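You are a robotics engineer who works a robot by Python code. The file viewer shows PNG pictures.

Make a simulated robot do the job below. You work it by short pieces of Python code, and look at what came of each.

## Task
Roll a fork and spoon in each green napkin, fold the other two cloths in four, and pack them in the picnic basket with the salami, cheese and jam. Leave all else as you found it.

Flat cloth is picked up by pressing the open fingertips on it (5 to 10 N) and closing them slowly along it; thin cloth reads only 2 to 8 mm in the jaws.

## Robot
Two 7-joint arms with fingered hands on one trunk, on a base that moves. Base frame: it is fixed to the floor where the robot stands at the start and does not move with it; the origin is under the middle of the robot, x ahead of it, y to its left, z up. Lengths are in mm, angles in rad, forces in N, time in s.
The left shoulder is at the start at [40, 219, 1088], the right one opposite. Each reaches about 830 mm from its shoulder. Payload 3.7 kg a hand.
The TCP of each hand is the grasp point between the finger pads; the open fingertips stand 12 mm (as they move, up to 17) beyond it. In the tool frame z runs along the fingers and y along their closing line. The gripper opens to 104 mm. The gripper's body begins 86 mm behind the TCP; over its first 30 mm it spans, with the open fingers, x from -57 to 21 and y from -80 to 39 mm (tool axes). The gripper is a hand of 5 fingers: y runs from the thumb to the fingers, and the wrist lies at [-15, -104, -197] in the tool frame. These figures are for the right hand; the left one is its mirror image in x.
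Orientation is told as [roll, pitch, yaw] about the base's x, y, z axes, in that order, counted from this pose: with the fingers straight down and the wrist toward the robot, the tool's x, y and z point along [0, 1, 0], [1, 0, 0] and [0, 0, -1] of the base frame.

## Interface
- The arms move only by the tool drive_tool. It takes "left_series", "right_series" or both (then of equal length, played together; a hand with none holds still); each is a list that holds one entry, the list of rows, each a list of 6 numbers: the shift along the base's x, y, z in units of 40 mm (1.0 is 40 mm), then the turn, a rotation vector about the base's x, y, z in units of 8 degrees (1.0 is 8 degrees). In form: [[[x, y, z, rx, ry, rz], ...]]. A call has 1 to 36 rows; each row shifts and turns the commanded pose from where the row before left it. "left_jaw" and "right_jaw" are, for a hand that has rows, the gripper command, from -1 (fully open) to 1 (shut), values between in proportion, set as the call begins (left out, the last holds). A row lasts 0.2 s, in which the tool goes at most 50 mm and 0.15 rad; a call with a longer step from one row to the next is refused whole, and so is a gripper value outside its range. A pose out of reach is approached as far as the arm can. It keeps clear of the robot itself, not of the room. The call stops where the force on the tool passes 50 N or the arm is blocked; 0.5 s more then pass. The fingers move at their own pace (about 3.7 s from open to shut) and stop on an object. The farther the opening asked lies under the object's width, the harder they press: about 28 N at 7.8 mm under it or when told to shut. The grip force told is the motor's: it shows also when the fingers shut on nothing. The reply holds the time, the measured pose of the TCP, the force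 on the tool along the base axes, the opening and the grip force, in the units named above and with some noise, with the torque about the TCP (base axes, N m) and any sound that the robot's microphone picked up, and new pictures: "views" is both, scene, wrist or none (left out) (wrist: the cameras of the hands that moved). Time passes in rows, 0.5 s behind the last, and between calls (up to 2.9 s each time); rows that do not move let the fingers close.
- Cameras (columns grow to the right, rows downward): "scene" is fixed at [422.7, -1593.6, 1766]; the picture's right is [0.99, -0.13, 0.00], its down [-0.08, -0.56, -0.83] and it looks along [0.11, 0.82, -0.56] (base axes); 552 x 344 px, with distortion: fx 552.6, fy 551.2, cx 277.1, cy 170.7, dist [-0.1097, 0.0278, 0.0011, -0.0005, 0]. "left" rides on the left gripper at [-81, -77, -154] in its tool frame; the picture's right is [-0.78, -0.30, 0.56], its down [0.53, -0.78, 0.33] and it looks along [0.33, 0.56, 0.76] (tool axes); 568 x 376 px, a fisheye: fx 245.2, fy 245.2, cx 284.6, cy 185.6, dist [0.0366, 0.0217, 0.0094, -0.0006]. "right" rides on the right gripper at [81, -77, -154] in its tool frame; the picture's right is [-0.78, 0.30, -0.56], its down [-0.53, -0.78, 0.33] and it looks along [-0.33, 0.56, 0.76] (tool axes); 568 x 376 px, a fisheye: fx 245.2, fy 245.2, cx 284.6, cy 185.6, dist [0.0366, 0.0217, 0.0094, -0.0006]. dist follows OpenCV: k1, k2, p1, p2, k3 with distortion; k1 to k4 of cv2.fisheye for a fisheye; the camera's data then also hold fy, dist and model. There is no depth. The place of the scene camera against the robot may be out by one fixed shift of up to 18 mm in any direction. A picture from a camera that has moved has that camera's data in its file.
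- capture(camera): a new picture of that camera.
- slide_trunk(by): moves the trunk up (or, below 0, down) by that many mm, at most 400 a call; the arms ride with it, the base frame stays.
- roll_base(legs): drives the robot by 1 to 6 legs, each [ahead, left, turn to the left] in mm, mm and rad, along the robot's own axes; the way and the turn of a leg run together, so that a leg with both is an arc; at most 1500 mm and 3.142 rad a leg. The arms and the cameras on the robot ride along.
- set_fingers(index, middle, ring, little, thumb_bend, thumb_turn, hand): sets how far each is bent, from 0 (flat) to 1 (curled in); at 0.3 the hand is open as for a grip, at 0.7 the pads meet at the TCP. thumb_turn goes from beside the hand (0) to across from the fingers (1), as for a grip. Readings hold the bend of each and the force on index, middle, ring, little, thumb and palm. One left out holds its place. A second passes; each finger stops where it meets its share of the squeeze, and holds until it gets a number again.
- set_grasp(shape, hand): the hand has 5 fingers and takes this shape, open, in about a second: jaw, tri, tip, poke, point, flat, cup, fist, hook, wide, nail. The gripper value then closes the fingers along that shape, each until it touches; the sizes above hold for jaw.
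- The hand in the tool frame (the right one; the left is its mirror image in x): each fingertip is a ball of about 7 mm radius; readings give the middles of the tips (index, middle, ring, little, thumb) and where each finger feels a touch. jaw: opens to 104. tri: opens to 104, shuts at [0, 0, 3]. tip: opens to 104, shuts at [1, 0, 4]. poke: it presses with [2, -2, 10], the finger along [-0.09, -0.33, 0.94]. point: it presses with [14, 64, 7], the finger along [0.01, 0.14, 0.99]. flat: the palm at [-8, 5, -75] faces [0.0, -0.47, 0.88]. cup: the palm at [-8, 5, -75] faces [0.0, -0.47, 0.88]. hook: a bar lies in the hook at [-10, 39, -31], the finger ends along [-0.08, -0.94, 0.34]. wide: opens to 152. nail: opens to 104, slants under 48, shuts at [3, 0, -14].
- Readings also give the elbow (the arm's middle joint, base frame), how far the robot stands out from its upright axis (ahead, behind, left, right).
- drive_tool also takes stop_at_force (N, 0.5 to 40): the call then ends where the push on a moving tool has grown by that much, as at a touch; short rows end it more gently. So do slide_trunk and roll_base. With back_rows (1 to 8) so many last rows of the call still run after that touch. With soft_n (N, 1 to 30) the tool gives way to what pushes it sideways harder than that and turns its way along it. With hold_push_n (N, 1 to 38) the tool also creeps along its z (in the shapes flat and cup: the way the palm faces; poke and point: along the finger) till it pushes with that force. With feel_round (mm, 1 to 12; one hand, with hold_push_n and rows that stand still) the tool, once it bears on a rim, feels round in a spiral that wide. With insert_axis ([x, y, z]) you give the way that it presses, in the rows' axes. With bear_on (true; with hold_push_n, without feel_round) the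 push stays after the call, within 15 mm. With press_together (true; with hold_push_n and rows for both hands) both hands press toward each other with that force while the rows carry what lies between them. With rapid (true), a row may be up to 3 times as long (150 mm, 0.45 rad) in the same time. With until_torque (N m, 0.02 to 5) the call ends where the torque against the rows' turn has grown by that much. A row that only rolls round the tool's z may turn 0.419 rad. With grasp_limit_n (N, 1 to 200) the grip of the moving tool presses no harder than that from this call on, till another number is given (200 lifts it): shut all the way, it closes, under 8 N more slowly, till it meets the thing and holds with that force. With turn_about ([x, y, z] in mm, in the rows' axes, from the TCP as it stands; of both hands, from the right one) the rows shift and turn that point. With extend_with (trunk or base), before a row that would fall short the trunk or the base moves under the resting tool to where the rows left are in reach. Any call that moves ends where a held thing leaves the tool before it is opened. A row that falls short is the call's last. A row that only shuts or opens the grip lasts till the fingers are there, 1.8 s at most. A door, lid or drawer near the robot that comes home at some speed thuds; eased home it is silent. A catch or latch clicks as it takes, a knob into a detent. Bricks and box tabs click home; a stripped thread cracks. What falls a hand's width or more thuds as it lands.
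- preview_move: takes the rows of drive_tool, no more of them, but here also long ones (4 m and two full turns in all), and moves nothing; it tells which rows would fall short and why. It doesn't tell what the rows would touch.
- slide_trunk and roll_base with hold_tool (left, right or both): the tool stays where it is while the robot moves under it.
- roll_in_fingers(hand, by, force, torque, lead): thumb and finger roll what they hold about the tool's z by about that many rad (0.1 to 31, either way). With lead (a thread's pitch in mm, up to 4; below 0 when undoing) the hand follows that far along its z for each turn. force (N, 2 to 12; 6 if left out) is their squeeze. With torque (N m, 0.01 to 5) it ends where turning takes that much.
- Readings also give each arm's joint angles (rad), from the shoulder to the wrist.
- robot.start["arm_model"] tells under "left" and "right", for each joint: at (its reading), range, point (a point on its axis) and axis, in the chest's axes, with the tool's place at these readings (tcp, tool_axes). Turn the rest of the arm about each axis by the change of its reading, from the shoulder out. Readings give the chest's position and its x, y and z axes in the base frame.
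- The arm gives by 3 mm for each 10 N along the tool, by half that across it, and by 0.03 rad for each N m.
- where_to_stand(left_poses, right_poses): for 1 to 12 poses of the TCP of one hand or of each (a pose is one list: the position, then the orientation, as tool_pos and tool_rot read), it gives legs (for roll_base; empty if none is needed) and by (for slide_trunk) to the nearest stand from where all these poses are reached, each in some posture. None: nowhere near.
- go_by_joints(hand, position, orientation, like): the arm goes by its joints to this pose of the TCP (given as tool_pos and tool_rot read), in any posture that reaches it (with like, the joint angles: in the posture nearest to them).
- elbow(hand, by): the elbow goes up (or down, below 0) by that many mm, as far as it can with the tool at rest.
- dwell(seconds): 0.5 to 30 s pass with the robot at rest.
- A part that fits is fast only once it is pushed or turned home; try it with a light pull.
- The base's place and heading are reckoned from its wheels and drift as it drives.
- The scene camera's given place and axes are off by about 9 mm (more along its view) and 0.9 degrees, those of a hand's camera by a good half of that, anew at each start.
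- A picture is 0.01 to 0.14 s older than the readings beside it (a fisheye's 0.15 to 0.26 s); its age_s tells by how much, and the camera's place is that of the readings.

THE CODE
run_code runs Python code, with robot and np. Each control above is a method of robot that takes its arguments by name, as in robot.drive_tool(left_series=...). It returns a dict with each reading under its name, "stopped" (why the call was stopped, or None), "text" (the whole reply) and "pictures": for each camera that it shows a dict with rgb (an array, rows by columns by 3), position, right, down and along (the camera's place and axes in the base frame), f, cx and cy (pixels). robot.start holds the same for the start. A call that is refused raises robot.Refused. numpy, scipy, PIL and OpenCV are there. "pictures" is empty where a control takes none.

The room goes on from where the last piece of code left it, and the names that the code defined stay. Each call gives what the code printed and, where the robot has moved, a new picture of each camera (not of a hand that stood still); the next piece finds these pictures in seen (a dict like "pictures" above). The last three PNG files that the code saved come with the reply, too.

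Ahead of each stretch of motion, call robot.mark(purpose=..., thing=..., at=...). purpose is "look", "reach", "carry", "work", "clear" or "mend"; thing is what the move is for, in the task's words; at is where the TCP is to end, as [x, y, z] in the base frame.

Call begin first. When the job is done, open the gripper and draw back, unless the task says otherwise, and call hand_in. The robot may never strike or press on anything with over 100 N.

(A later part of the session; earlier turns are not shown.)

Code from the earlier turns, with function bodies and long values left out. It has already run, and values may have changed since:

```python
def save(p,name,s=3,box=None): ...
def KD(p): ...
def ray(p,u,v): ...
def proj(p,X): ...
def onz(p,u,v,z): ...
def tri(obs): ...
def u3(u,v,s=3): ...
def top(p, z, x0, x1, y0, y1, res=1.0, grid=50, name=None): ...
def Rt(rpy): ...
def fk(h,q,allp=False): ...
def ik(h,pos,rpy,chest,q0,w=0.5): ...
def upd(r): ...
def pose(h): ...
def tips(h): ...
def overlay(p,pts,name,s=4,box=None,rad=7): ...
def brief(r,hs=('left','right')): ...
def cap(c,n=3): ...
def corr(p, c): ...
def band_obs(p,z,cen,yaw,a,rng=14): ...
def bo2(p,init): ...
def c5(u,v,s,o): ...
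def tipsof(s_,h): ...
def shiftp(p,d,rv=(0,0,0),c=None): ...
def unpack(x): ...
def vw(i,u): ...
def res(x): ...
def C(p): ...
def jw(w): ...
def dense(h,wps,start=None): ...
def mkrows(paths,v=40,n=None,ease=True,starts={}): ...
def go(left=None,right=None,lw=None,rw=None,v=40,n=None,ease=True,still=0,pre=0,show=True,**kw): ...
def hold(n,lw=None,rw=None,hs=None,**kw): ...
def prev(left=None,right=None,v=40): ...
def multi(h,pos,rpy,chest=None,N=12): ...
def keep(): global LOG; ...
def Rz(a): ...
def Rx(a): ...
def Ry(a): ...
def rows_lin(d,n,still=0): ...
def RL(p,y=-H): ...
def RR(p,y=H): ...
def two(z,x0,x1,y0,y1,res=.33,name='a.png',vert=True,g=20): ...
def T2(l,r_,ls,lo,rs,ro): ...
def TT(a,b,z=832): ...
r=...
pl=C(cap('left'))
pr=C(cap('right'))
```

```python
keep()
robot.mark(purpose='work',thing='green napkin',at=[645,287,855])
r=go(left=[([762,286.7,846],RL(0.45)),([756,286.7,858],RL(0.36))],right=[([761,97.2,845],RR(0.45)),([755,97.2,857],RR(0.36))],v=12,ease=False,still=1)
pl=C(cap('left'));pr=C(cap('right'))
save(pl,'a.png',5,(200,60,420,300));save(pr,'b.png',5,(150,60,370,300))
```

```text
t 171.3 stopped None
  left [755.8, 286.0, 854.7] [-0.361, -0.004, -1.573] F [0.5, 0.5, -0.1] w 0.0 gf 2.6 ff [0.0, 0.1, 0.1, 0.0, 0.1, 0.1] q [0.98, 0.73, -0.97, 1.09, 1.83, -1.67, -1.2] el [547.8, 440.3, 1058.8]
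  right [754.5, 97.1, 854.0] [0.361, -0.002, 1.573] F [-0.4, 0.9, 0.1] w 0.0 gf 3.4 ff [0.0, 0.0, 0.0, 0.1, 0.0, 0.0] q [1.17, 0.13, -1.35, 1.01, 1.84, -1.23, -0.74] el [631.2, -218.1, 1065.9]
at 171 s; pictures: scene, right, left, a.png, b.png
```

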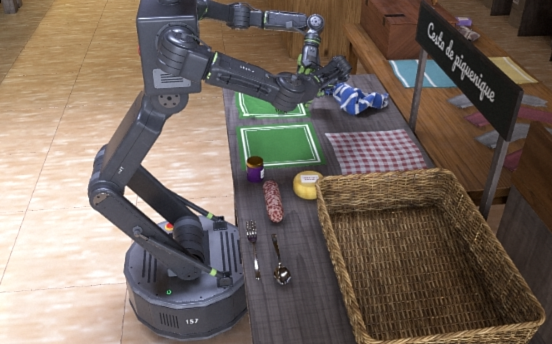

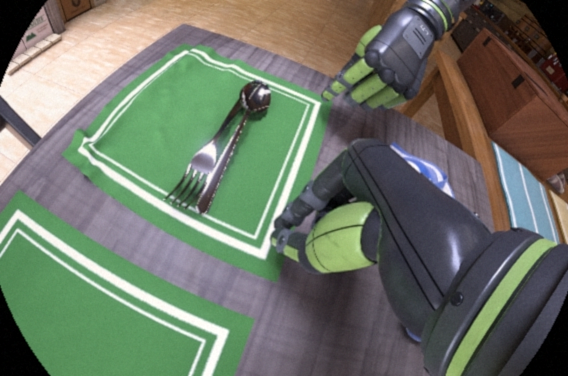

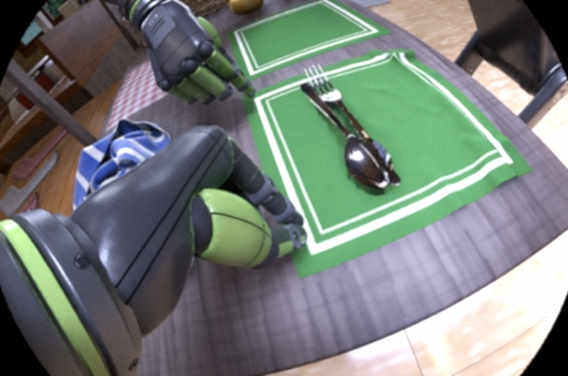

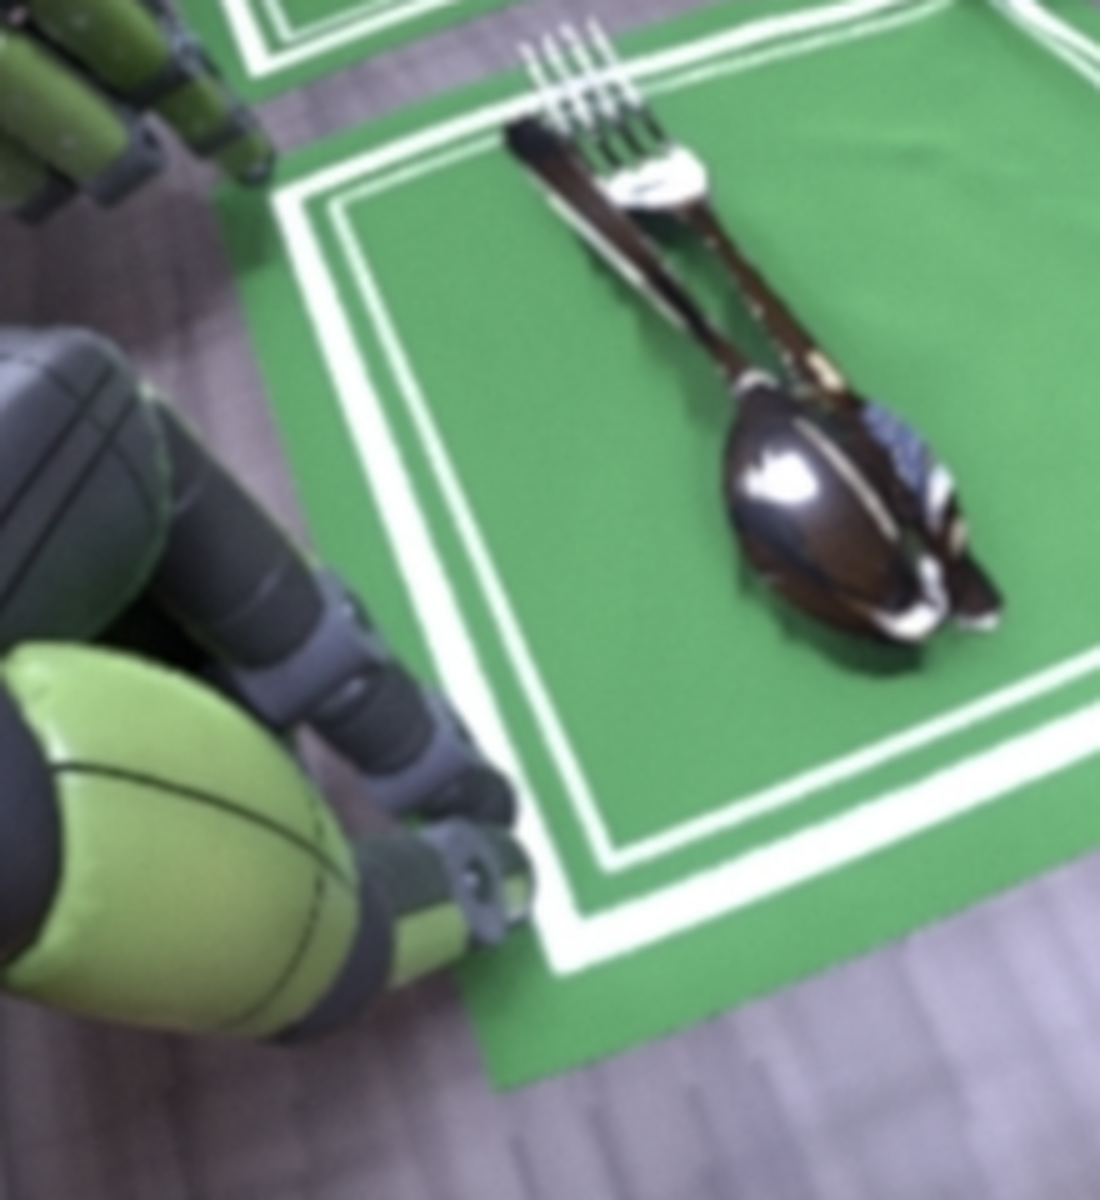

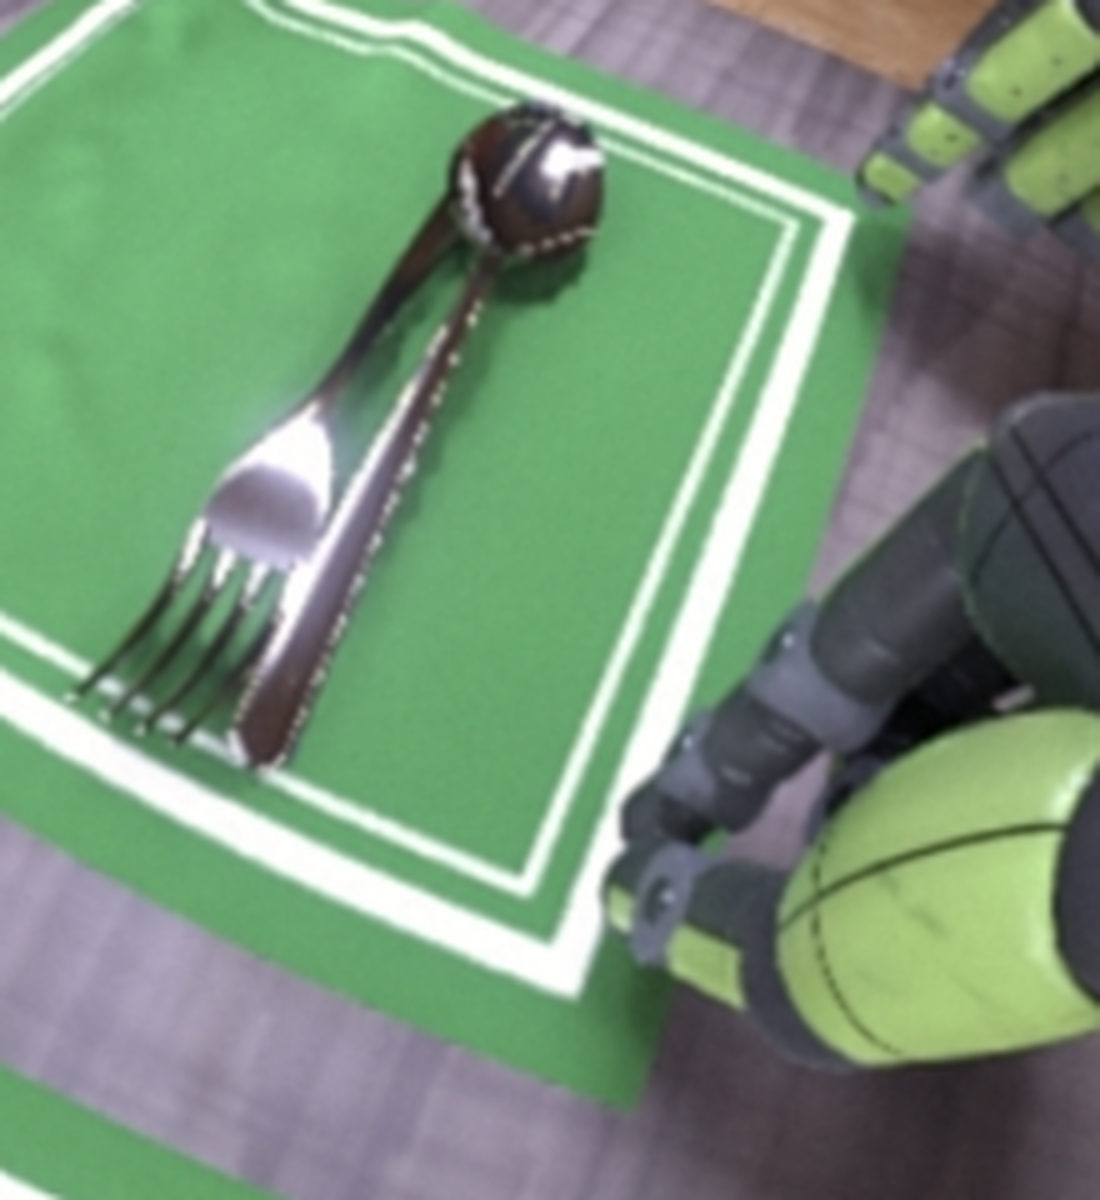

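```python
keep()
robot.mark(purpose='mend',thing='green napkin',at=[770,293,833])
r=go(left=[([766,292,850],RL(0.47)),([769.5,293,836],RL(0.5))],right=[([762,91,852],RR(0.1)),([763.5,90,835],RR(0.0))],lw=35,rw=35,v=30,still=3)
pl=C(cap('left'));pr=C(cap('right'))
two(822.5,720,800,40,340,.22,g=10);print(tips('left')[[0,4]],tips('right')[[0,4]])
```

```text
t 173.9 stopped None
  left [769.1, 293.0, 836.7] [-0.499, 0.002, -1.571] F [0.2, 0.6, 0.4] w 36.2 gf 0.0 ff [0.1, 0.0, 0.0, 0.0, 0.1, 0.0] q [1.07, 0.55, -1.02, 0.69, 1.79, -1.8, -1.33] el [586.1, 392.7, 1063.1]
  right [763.2, 91.1, 835.6] [0.003, -0.002, 1.571] F [0.0, 0.3, 0.2] w 38.4 gf 0.3 ff [0.0, 0.1, 0.0, 0.0, 0.1, 0.1] q [1.16, 0.27, -1.45, 1.36, 1.54, -0.93, -0.62] el [624.2, -263.9, 1064.9]
[[767.651 268.006 833.792]
 [767.59  319.305 834.39 ]] [[762.781 115.509 830.85 ]
 [762.796  64.506 832.348]]
at 174 s; pictures: scene, right, left, a.png
```

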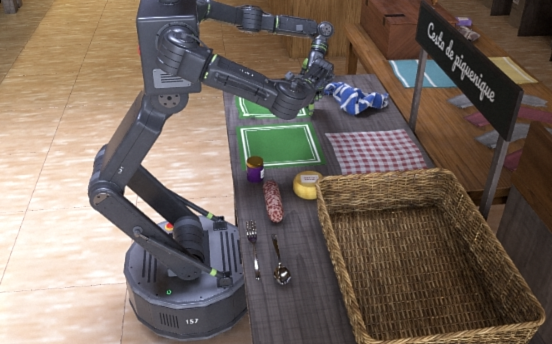

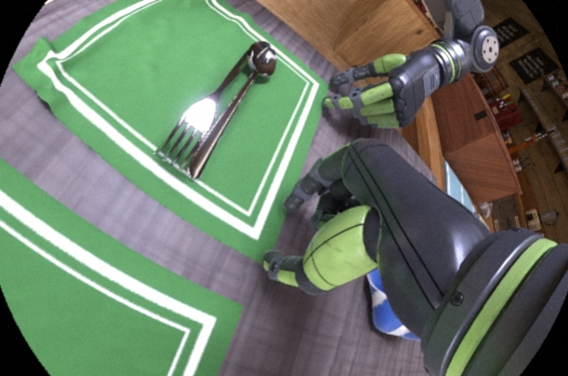

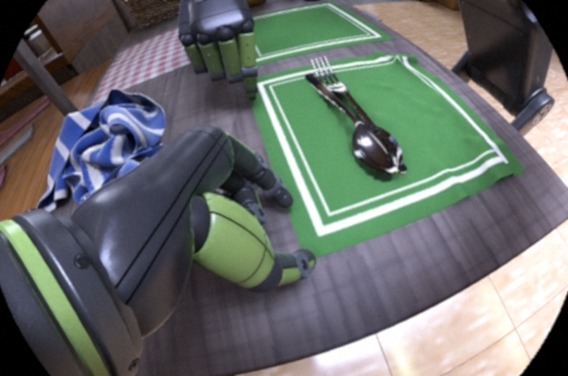

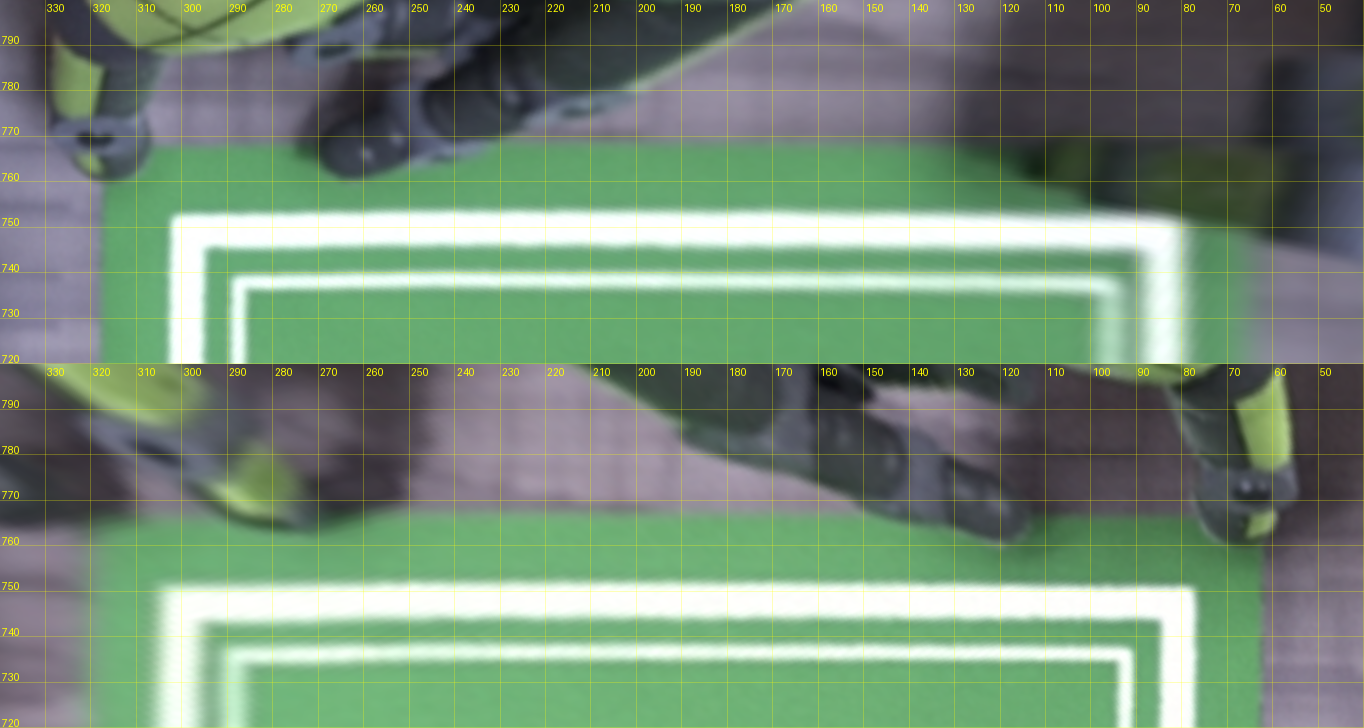

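```python
keep()
r=go(left=[([768.5,292.5,832.5],None)],right=[([765,90.5,830.7],None)],n=2,ease=False,still=1)
print(tips('left')[[0,4]],tips('right')[[0,4]])
r=upd(robot.drive_tool(left_series=rows_lin([2,-17,0],6,3),right_series=rows_lin([1.5,17,0],6,3),left_jaw=1,right_jaw=1));brief(r)
print(tips('left')[[0,4]],tips('right')[[0,4]])
pl=C(cap('left'));pr=C(cap('right'))
save(pl,'a.png',7,(230,150,380,290));save(pr,'b.png',7,(200,150,350,290))
```

```text
t 175.0 stopped None
  left [768.7, 292.6, 834.3] [-0.499, 0.0, -1.571] F [0.3, 0.7, 3.6] w 36.0 gf 0.1 ff [1.6, 0.0, 0.0, 0.0, 1.8, 0.0] q [1.07, 0.55, -1.03, 0.68, 1.79, -1.8, -1.33] el [585.9, 392.0, 1062.0]
  right [764.6, 90.3, 830.0] [0.005, -0.002, 1.571] F [0.1, 0.4, 0.4] w 28.0 gf 5.6 ff [0.0, 0.1, 0.0, 0.0, 0.1, 0.0] q [1.15, 0.27, -1.45, 1.35, 1.54, -0.93, -0.64] el [622.9, -262.9, 1063.1]
[[767.251 267.6   831.442]
 [767.19  318.9   831.937]] [[763.296 102.2   829.73 ]
 [763.403  78.7   830.083]]
t 177.3 stopped stopped in row 8 (right hand): the held thing left the tool; the commanded pose is now the measured one
  left [770.6, 276.9, 835.0] [-0.499, 0.005, -1.567] F [0.2, 1.5, 2.1] w 0.0 gf 2.9 ff [0.1, 0.0, 0.0, 0.0, 0.0, 0.0] q [1.06, 0.53, -1.02, 0.7, 1.78, -1.78, -1.29] el [588.1, 386.9, 1060.1]
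  right [765.2, 106.8, 832.1] [0.003, -0.004, 1.571] F [-0.7, 0.8, 3.4] w 0.0 gf 8.0 ff [0.1, 0.0, 0.0, 0.0, 0.0, 0.1] q [1.15, 0.22, -1.45, 1.31, 1.54, -0.93, -0.62] el [625.8, -247.9, 1063.0]
[[767.705 274.401 832.584]
 [766.836 284.807 830.697]] [[762.888 109.714 828.419]
 [771.892 104.013 829.269]]
at 179 s; pictures: scene, right, left, a.png, b.png
```

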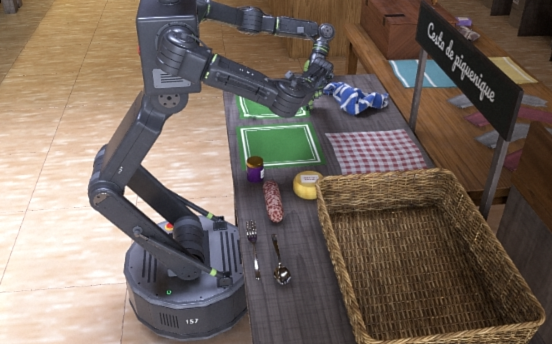

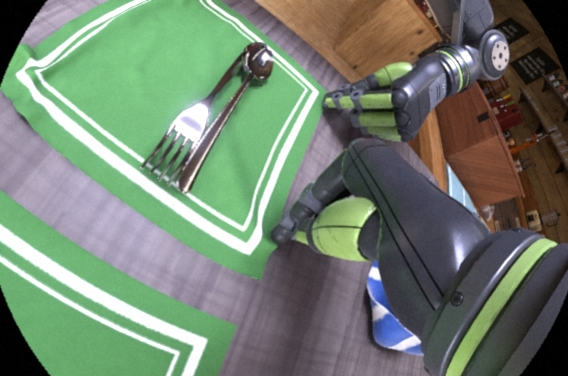

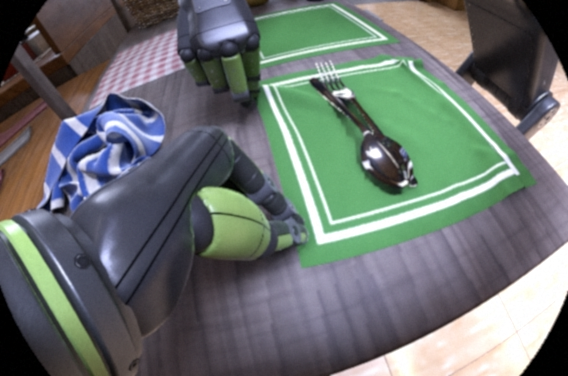

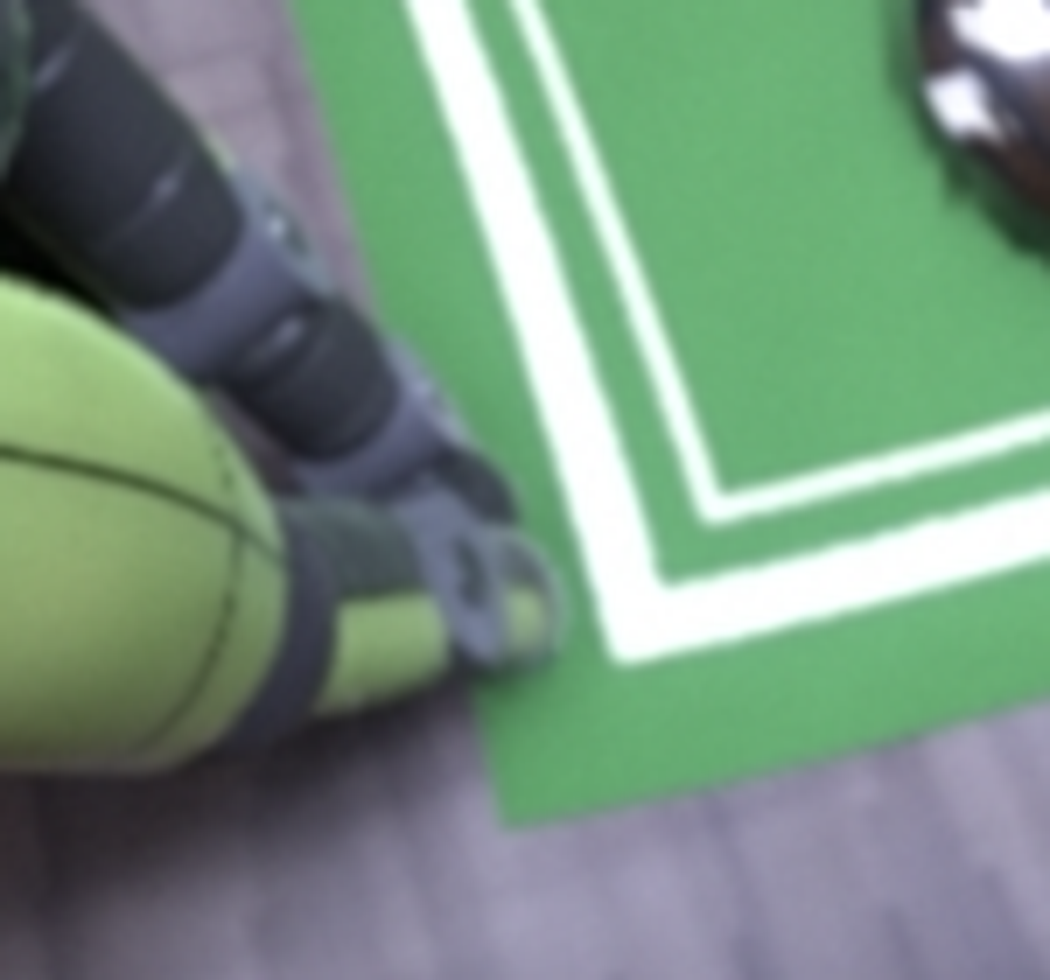

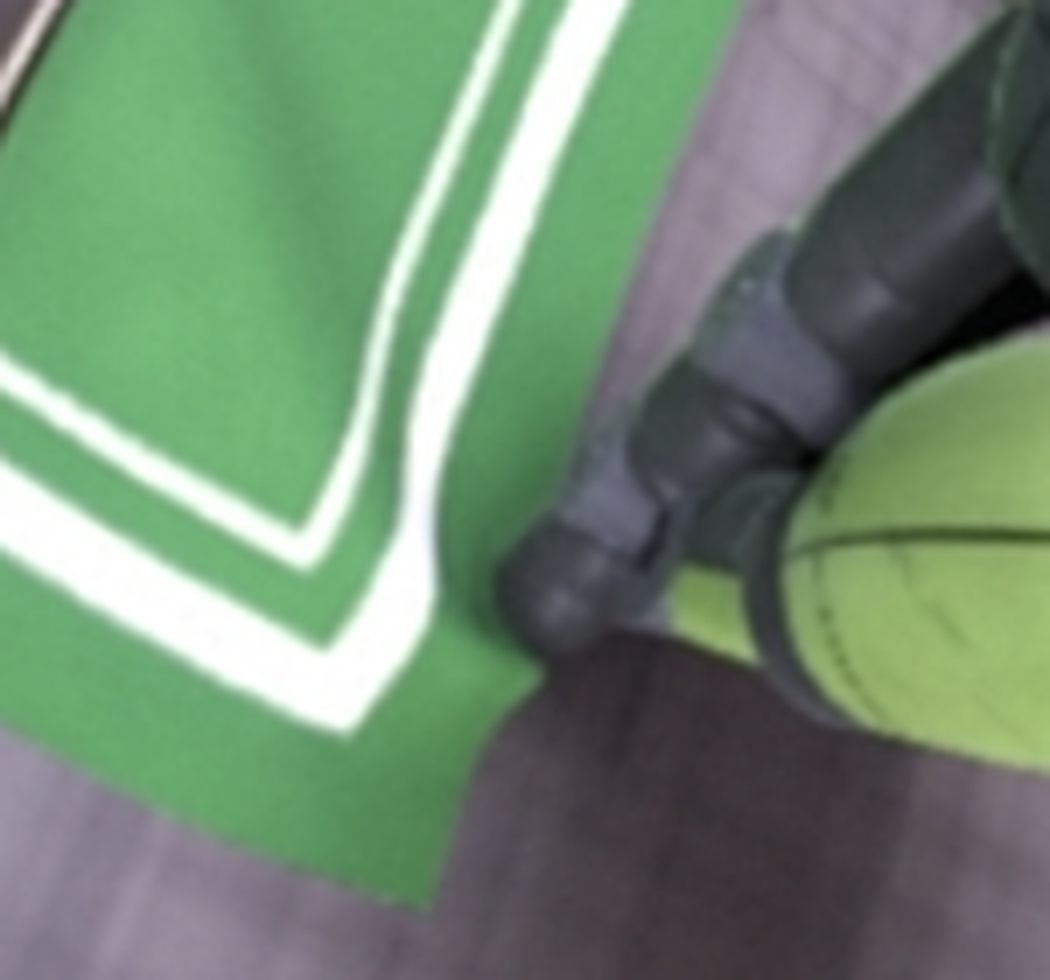

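```python
keep()
robot.mark(purpose='mend',thing='green napkin',at=[754,285,833])
r=go(left=[([766,280,852],RL(0.35)),([752,290,868],RL(0))],right=[([763,102,852],RR(0)),([752,92,868],RR(0))],lw=30,rw=30,v=45)
upd(robot.set_grasp(shape='tri',hand='left'));upd(robot.set_grasp(shape='tri',hand='right'))
r=go(left=[([753,287,850],RL(0))],right=[([753,96,850],RR(0))],lw=32,rw=32,n=8,ease=False,still=4)
pl=C(cap('left'));pr=C(cap('right'))
two(822.5,640,800,40,340,.22,g=10)
prev(left=[([750,272,834],RL(0)),([720,272,880],RL(-0.5)),([655,272,868],RL(-1.05))],right=[([750,110,834],RR(0)),([720,110,880],RR(-0.5)),([655,110,868],RR(-1.05))])
```

```text
t 181.2 stopped None
  left [752.1, 289.7, 867.7] [0.0, 0.0, -1.57] F [0.2, 0.3, -0.1] w 29.0 gf 0.1 ff [0.0, 0.0, 0.0, 0.0, 0.0, 0.1] q [0.81, 0.95, -0.84, 1.52, 1.76, -1.37, -1.22] el [487.9, 490.1, 1062.0]
  right [752.4, 91.2, 865.7] [0.003, -0.002, 1.571] F [0.0, 0.3, -0.1] w 32.2 gf 0.1 ff [0.0, 0.0, 0.0, 0.0, 0.0, 0.0] q [1.2, 0.3, -1.43, 1.46, 1.52, -0.97, -0.53] el [626.0, -273.1, 1077.0]
t 185.6 stopped None
  left [753.8, 287.4, 849.8] [-0.002, 0.0, -1.57] F [0.2, -0.4, 0.1] w 30.8 gf 0.1 ff [0.0, 0.0, 0.0, 0.0, 0.1, 0.0] q [0.79, 0.93, -0.85, 1.49, 1.74, -1.35, -1.25] el [489.1, 485.9, 1055.0]
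  right [753.2, 96.1, 850.3] [-0.003, 0.0, 1.573] F [0.1, 0.4, 0.1] w 30.4 gf 0.1 ff [0.0, 0.1, 0.0, 0.0, 0.0, 0.1] q [1.17, 0.28, -1.44, 1.43, 1.5, -0.95, -0.55] el [624.9, -267.0, 1069.1]
every row is in reach
left fingertips at the last pose, as now bent (base frame): [[654.0, 249.0, 859.0], [663.0, 249.0, 874.0], [619.0, 279.0, 918.0], [619.0, 280.0, 930.0], [658.0, 296.0, 867.0]]
right fingertips at the last pose, as now bent (base frame): [[656.0, 133.0, 858.0], [663.0, 133.0, 873.0], [620.0, 103.0, 917.0], [620.0, 102.0, 931.0], [658.0, 86.0, 866.0]]
at 186 s; pictures: scene, right, left, a.png
```

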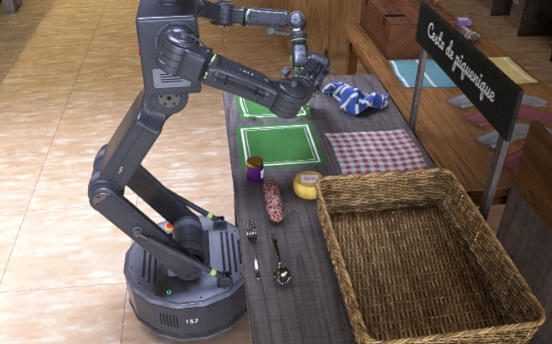

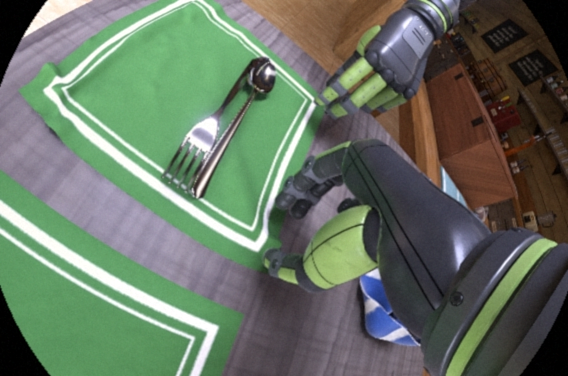

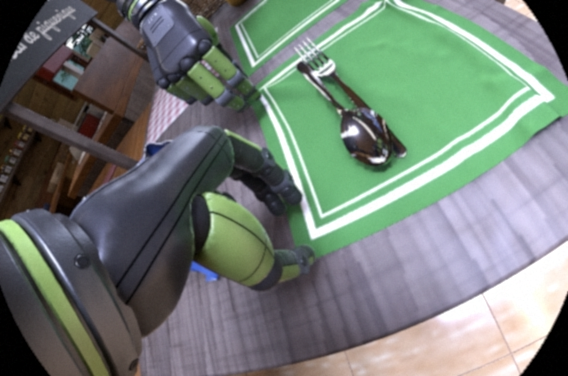

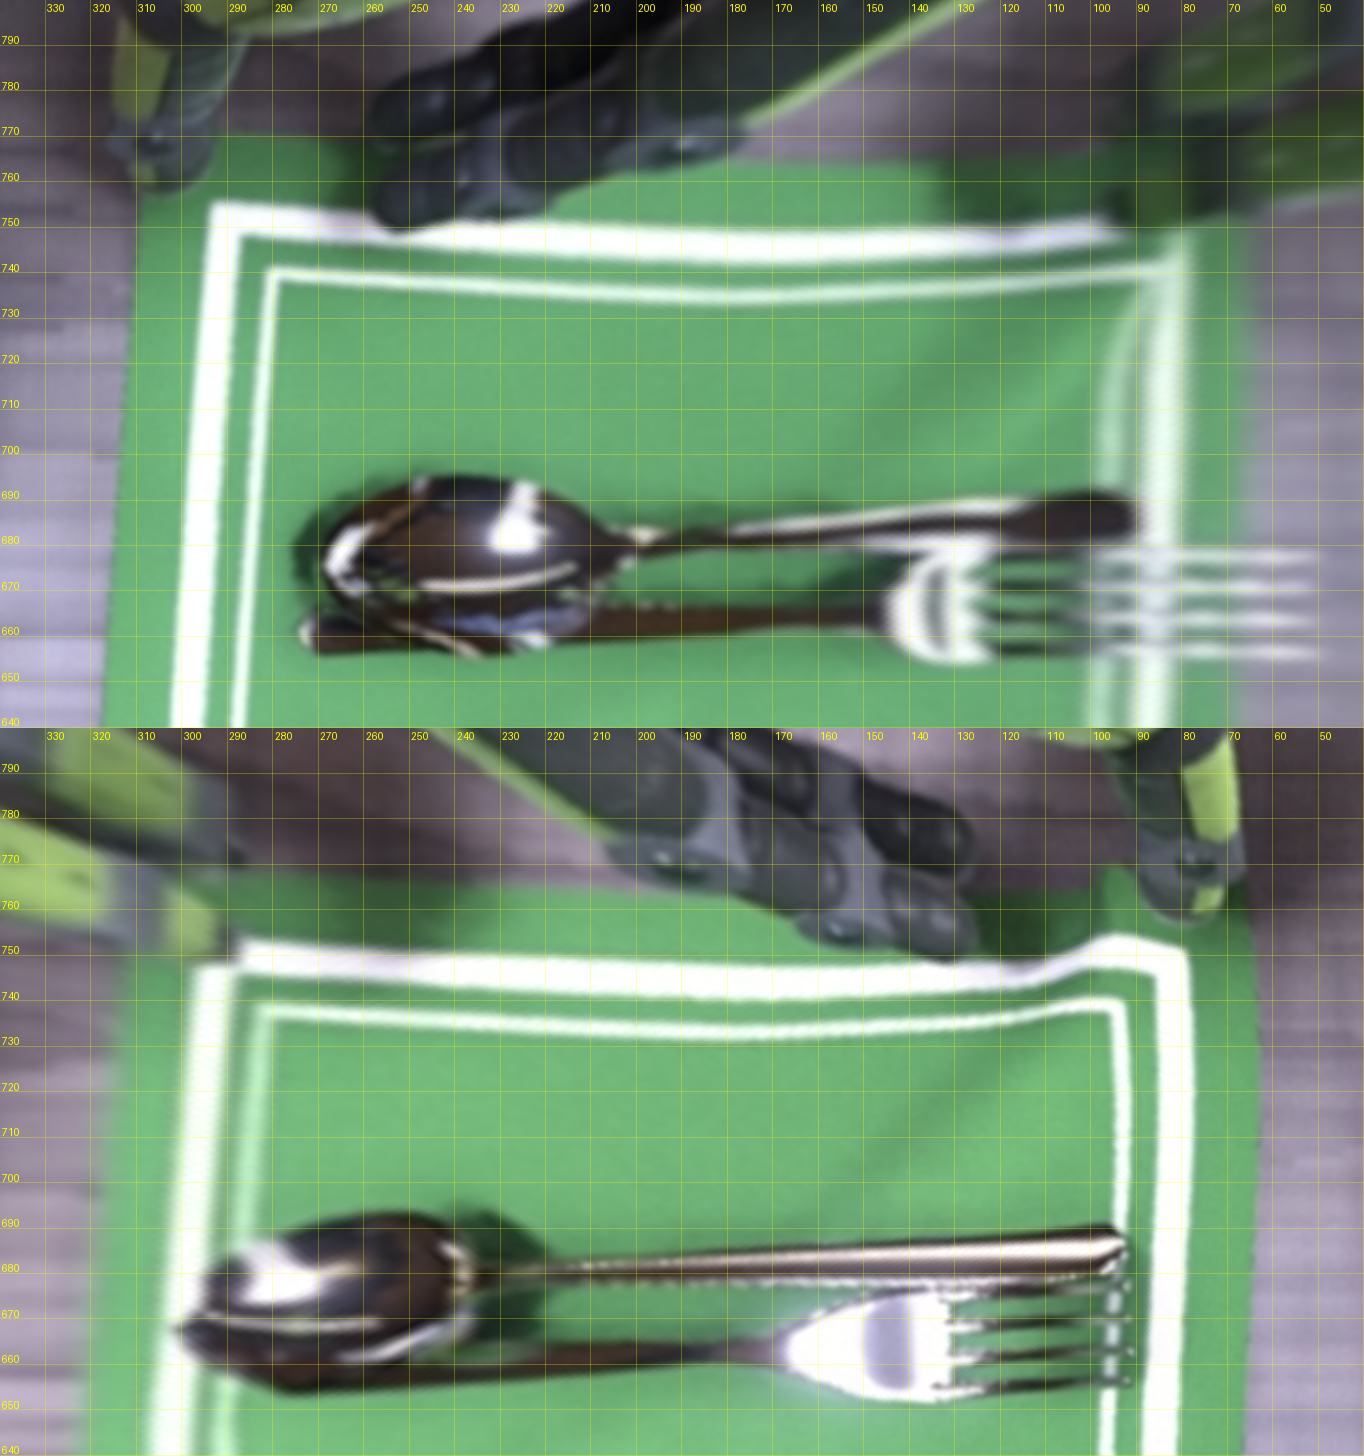

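```python
keep()
robot.mark(purpose='reach',thing='green napkin',at=[758,277,833])
r=go(left=[([758,277,836],RL(0))],right=[([752,99,835.5],RR(0))],v=9,ease=False)
r=hold(4,hs=['left','right'],hold_push_n=6)
print(tips('left')[[0,1,4]],tips('right')[[0,1,4]])
r=upd(robot.drive_tool(left_series=rows_lin([0,-11,0],5,4),right_series=rows_lin([0,11,0],5,4),left_jaw=1,right_jaw=1,hold_push_n=6,grasp_limit_n=20));brief(r)
pl=C(cap('left'));pr=C(cap('right'))
save(pl,'a.png',7,(230,150,380,290));save(pr,'b.png',7,(200,150,350,290))
```

```text
t 187.1 stopped None
  left [758.3, 277.2, 835.8] [0.005, -0.004, -1.573] F [0.3, -0.3, 0.2] w 30.8 gf 0.0 ff [0.0, 0.0, 0.1, 0.0, 0.0, 0.1] q [0.78, 0.89, -0.86, 1.47, 1.72, -1.32, -1.26] el [493.2, 478.0, 1047.1]
  right [752.5, 98.5, 835.3] [-0.002, 0.002, 1.565] F [0.2, 0.3, 0.0] w 30.4 gf 0.1 ff [0.0, 0.0, 0.0, 0.0, 0.0, 0.0] q [1.14, 0.27, -1.45, 1.4, 1.49, -0.93, -0.56] el [621.9, -261.9, 1061.9]
t 188.4 stopped None
  left [758.4, 276.9, 833.5] [0.009, -0.007, -1.571] F [0.3, -0.2, 5.8] w 32.4 gf 0.1 ff [0.0, 0.0, 0.0, 0.1, 0.6, 0.0] q [0.78, 0.89, -0.86, 1.46, 1.72, -1.32, -1.27] el [493.0, 477.0, 1046.1]
  right [753.1, 99.8, 832.6] [-0.002, -0.006, 1.566] F [-0.5, 0.0, 6.9] w 31.2 gf 0.1 ff [0.0, 0.0, 0.0, 0.1, 0.1, 0.0] q [1.14, 0.26, -1.45, 1.39, 1.49, -0.92, -0.57] el [622.0, -261.1, 1058.9]
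[[749.038 254.469 828.873]
 [767.724 253.977 830.544]
 [758.936 300.675 829.838]] [[744.112 121.369 828.411]
 [761.819 122.784 828.355]
 [752.791  75.918 829.756]]
t 190.7 stopped None
  left [758.8, 265.0, 834.0] [0.008, -0.005, -1.573] F [-0.4, -1.9, 5.1] w 0.0 gf 20.1 ff [0.1, 0.0, 0.1, 0.0, 2.7, 0.1] q [0.78, 0.87, -0.87, 1.47, 1.7, -1.31, -1.24] el [497.0, 474.0, 1043.0]
  right [752.3, 111.5, 833.2] [-0.004, -0.004, 1.567] F [-1.1, 2.0, 5.5] w 0.0 gf 19.9 ff [0.0, 0.0, 0.0, 0.0, 0.0, 0.0] q [1.14, 0.23, -1.45, 1.37, 1.48, -0.92, -0.56] el [624.0, -251.0, 1058.8]
at 191 s; pictures: scene, right, left, a.png, b.png
```

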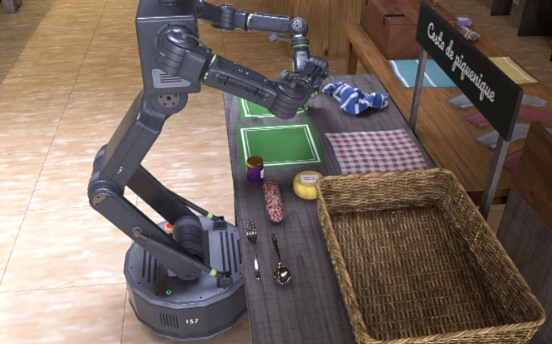

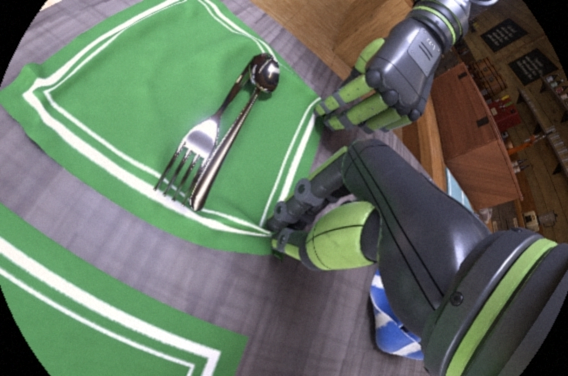

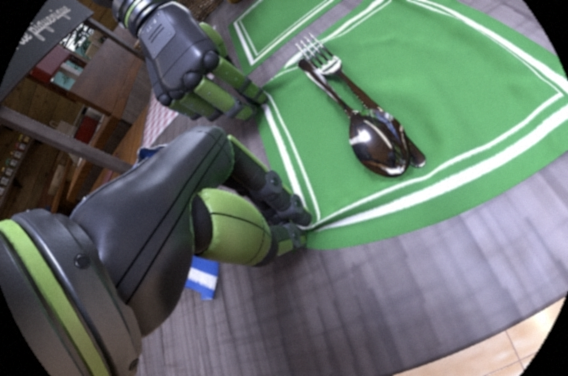

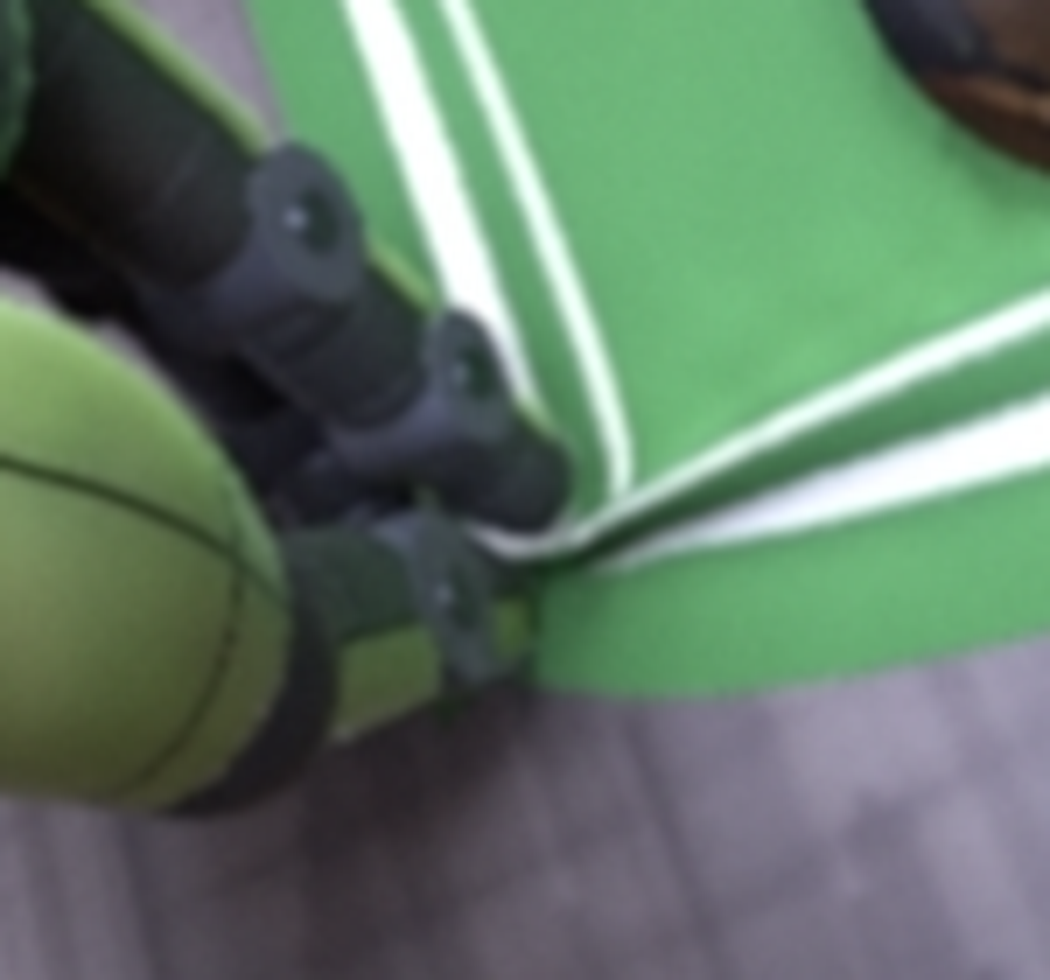

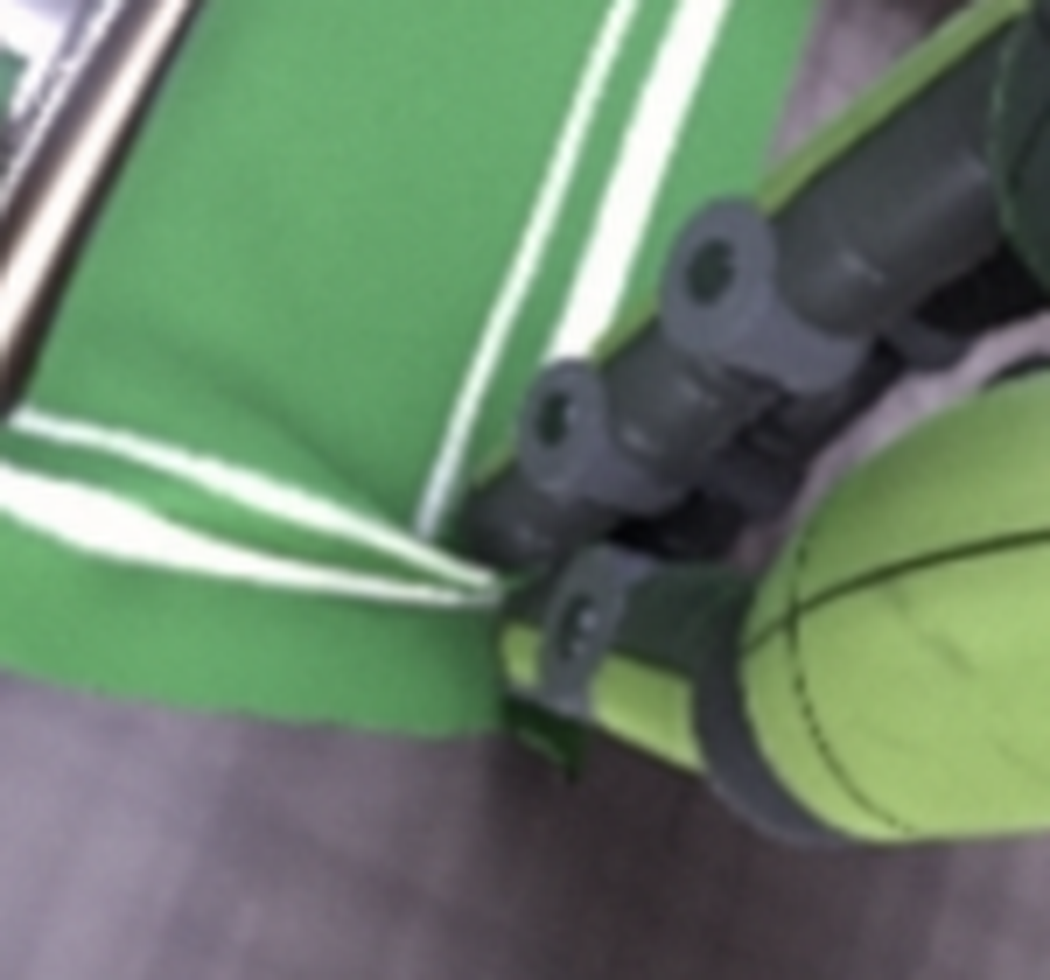

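```python
keep()
robot.mark(purpose='work',thing='green napkin',at=[660,265,872])
r=go(left=[([748,265,855],RL(-0.2)),([722,265,877],RL(-0.5)),([692,265,884],RL(-0.8)),([663,265,873],RL(-1.05))],right=[([742,111.5,853],RR(-0.2)),([718,111.5,873],RR(-0.5)),([690,111.5,879],RR(-0.8)),([663,111.5,869],RR(-1.05))],v=36,still=1)
pl=C(cap('left'));pr=C(cap('right'))
save(pl,'a.png',4,(150,40,420,350));save(pr,'b.png',4,(160,40,430,350));save(cap('scene'),'c.png',8,(215,55,325,135))
```

```text
t 193.8 stopped None
  left [662.3, 265.7, 871.2] [1.044, 0.0, -1.569] F [-0.4, -1.9, 0.1] w 0.0 gf 20.2 ff [0.0, 0.0, 0.0, 0.1, 0.1, 0.1] q [-0.66, 1.27, -0.08, 2.29, 0.17, -0.07, -0.54] el [293.0, 543.2, 1100.9]
  right [662.6, 110.0, 866.1] [-1.04, 0.005, 1.562] F [0.4, -0.3, -2.0] w 0.0 gf 20.2 ff [0.0, 0.1, 0.0, 0.1, 0.0, 0.0] q [0.85, 0.32, -1.75, 2.12, -0.32, -1.2, 0.12] el [566.2, -279.2, 983.1]
at 194 s; pictures: scene, right, left, a.png, b.png, c.png
```

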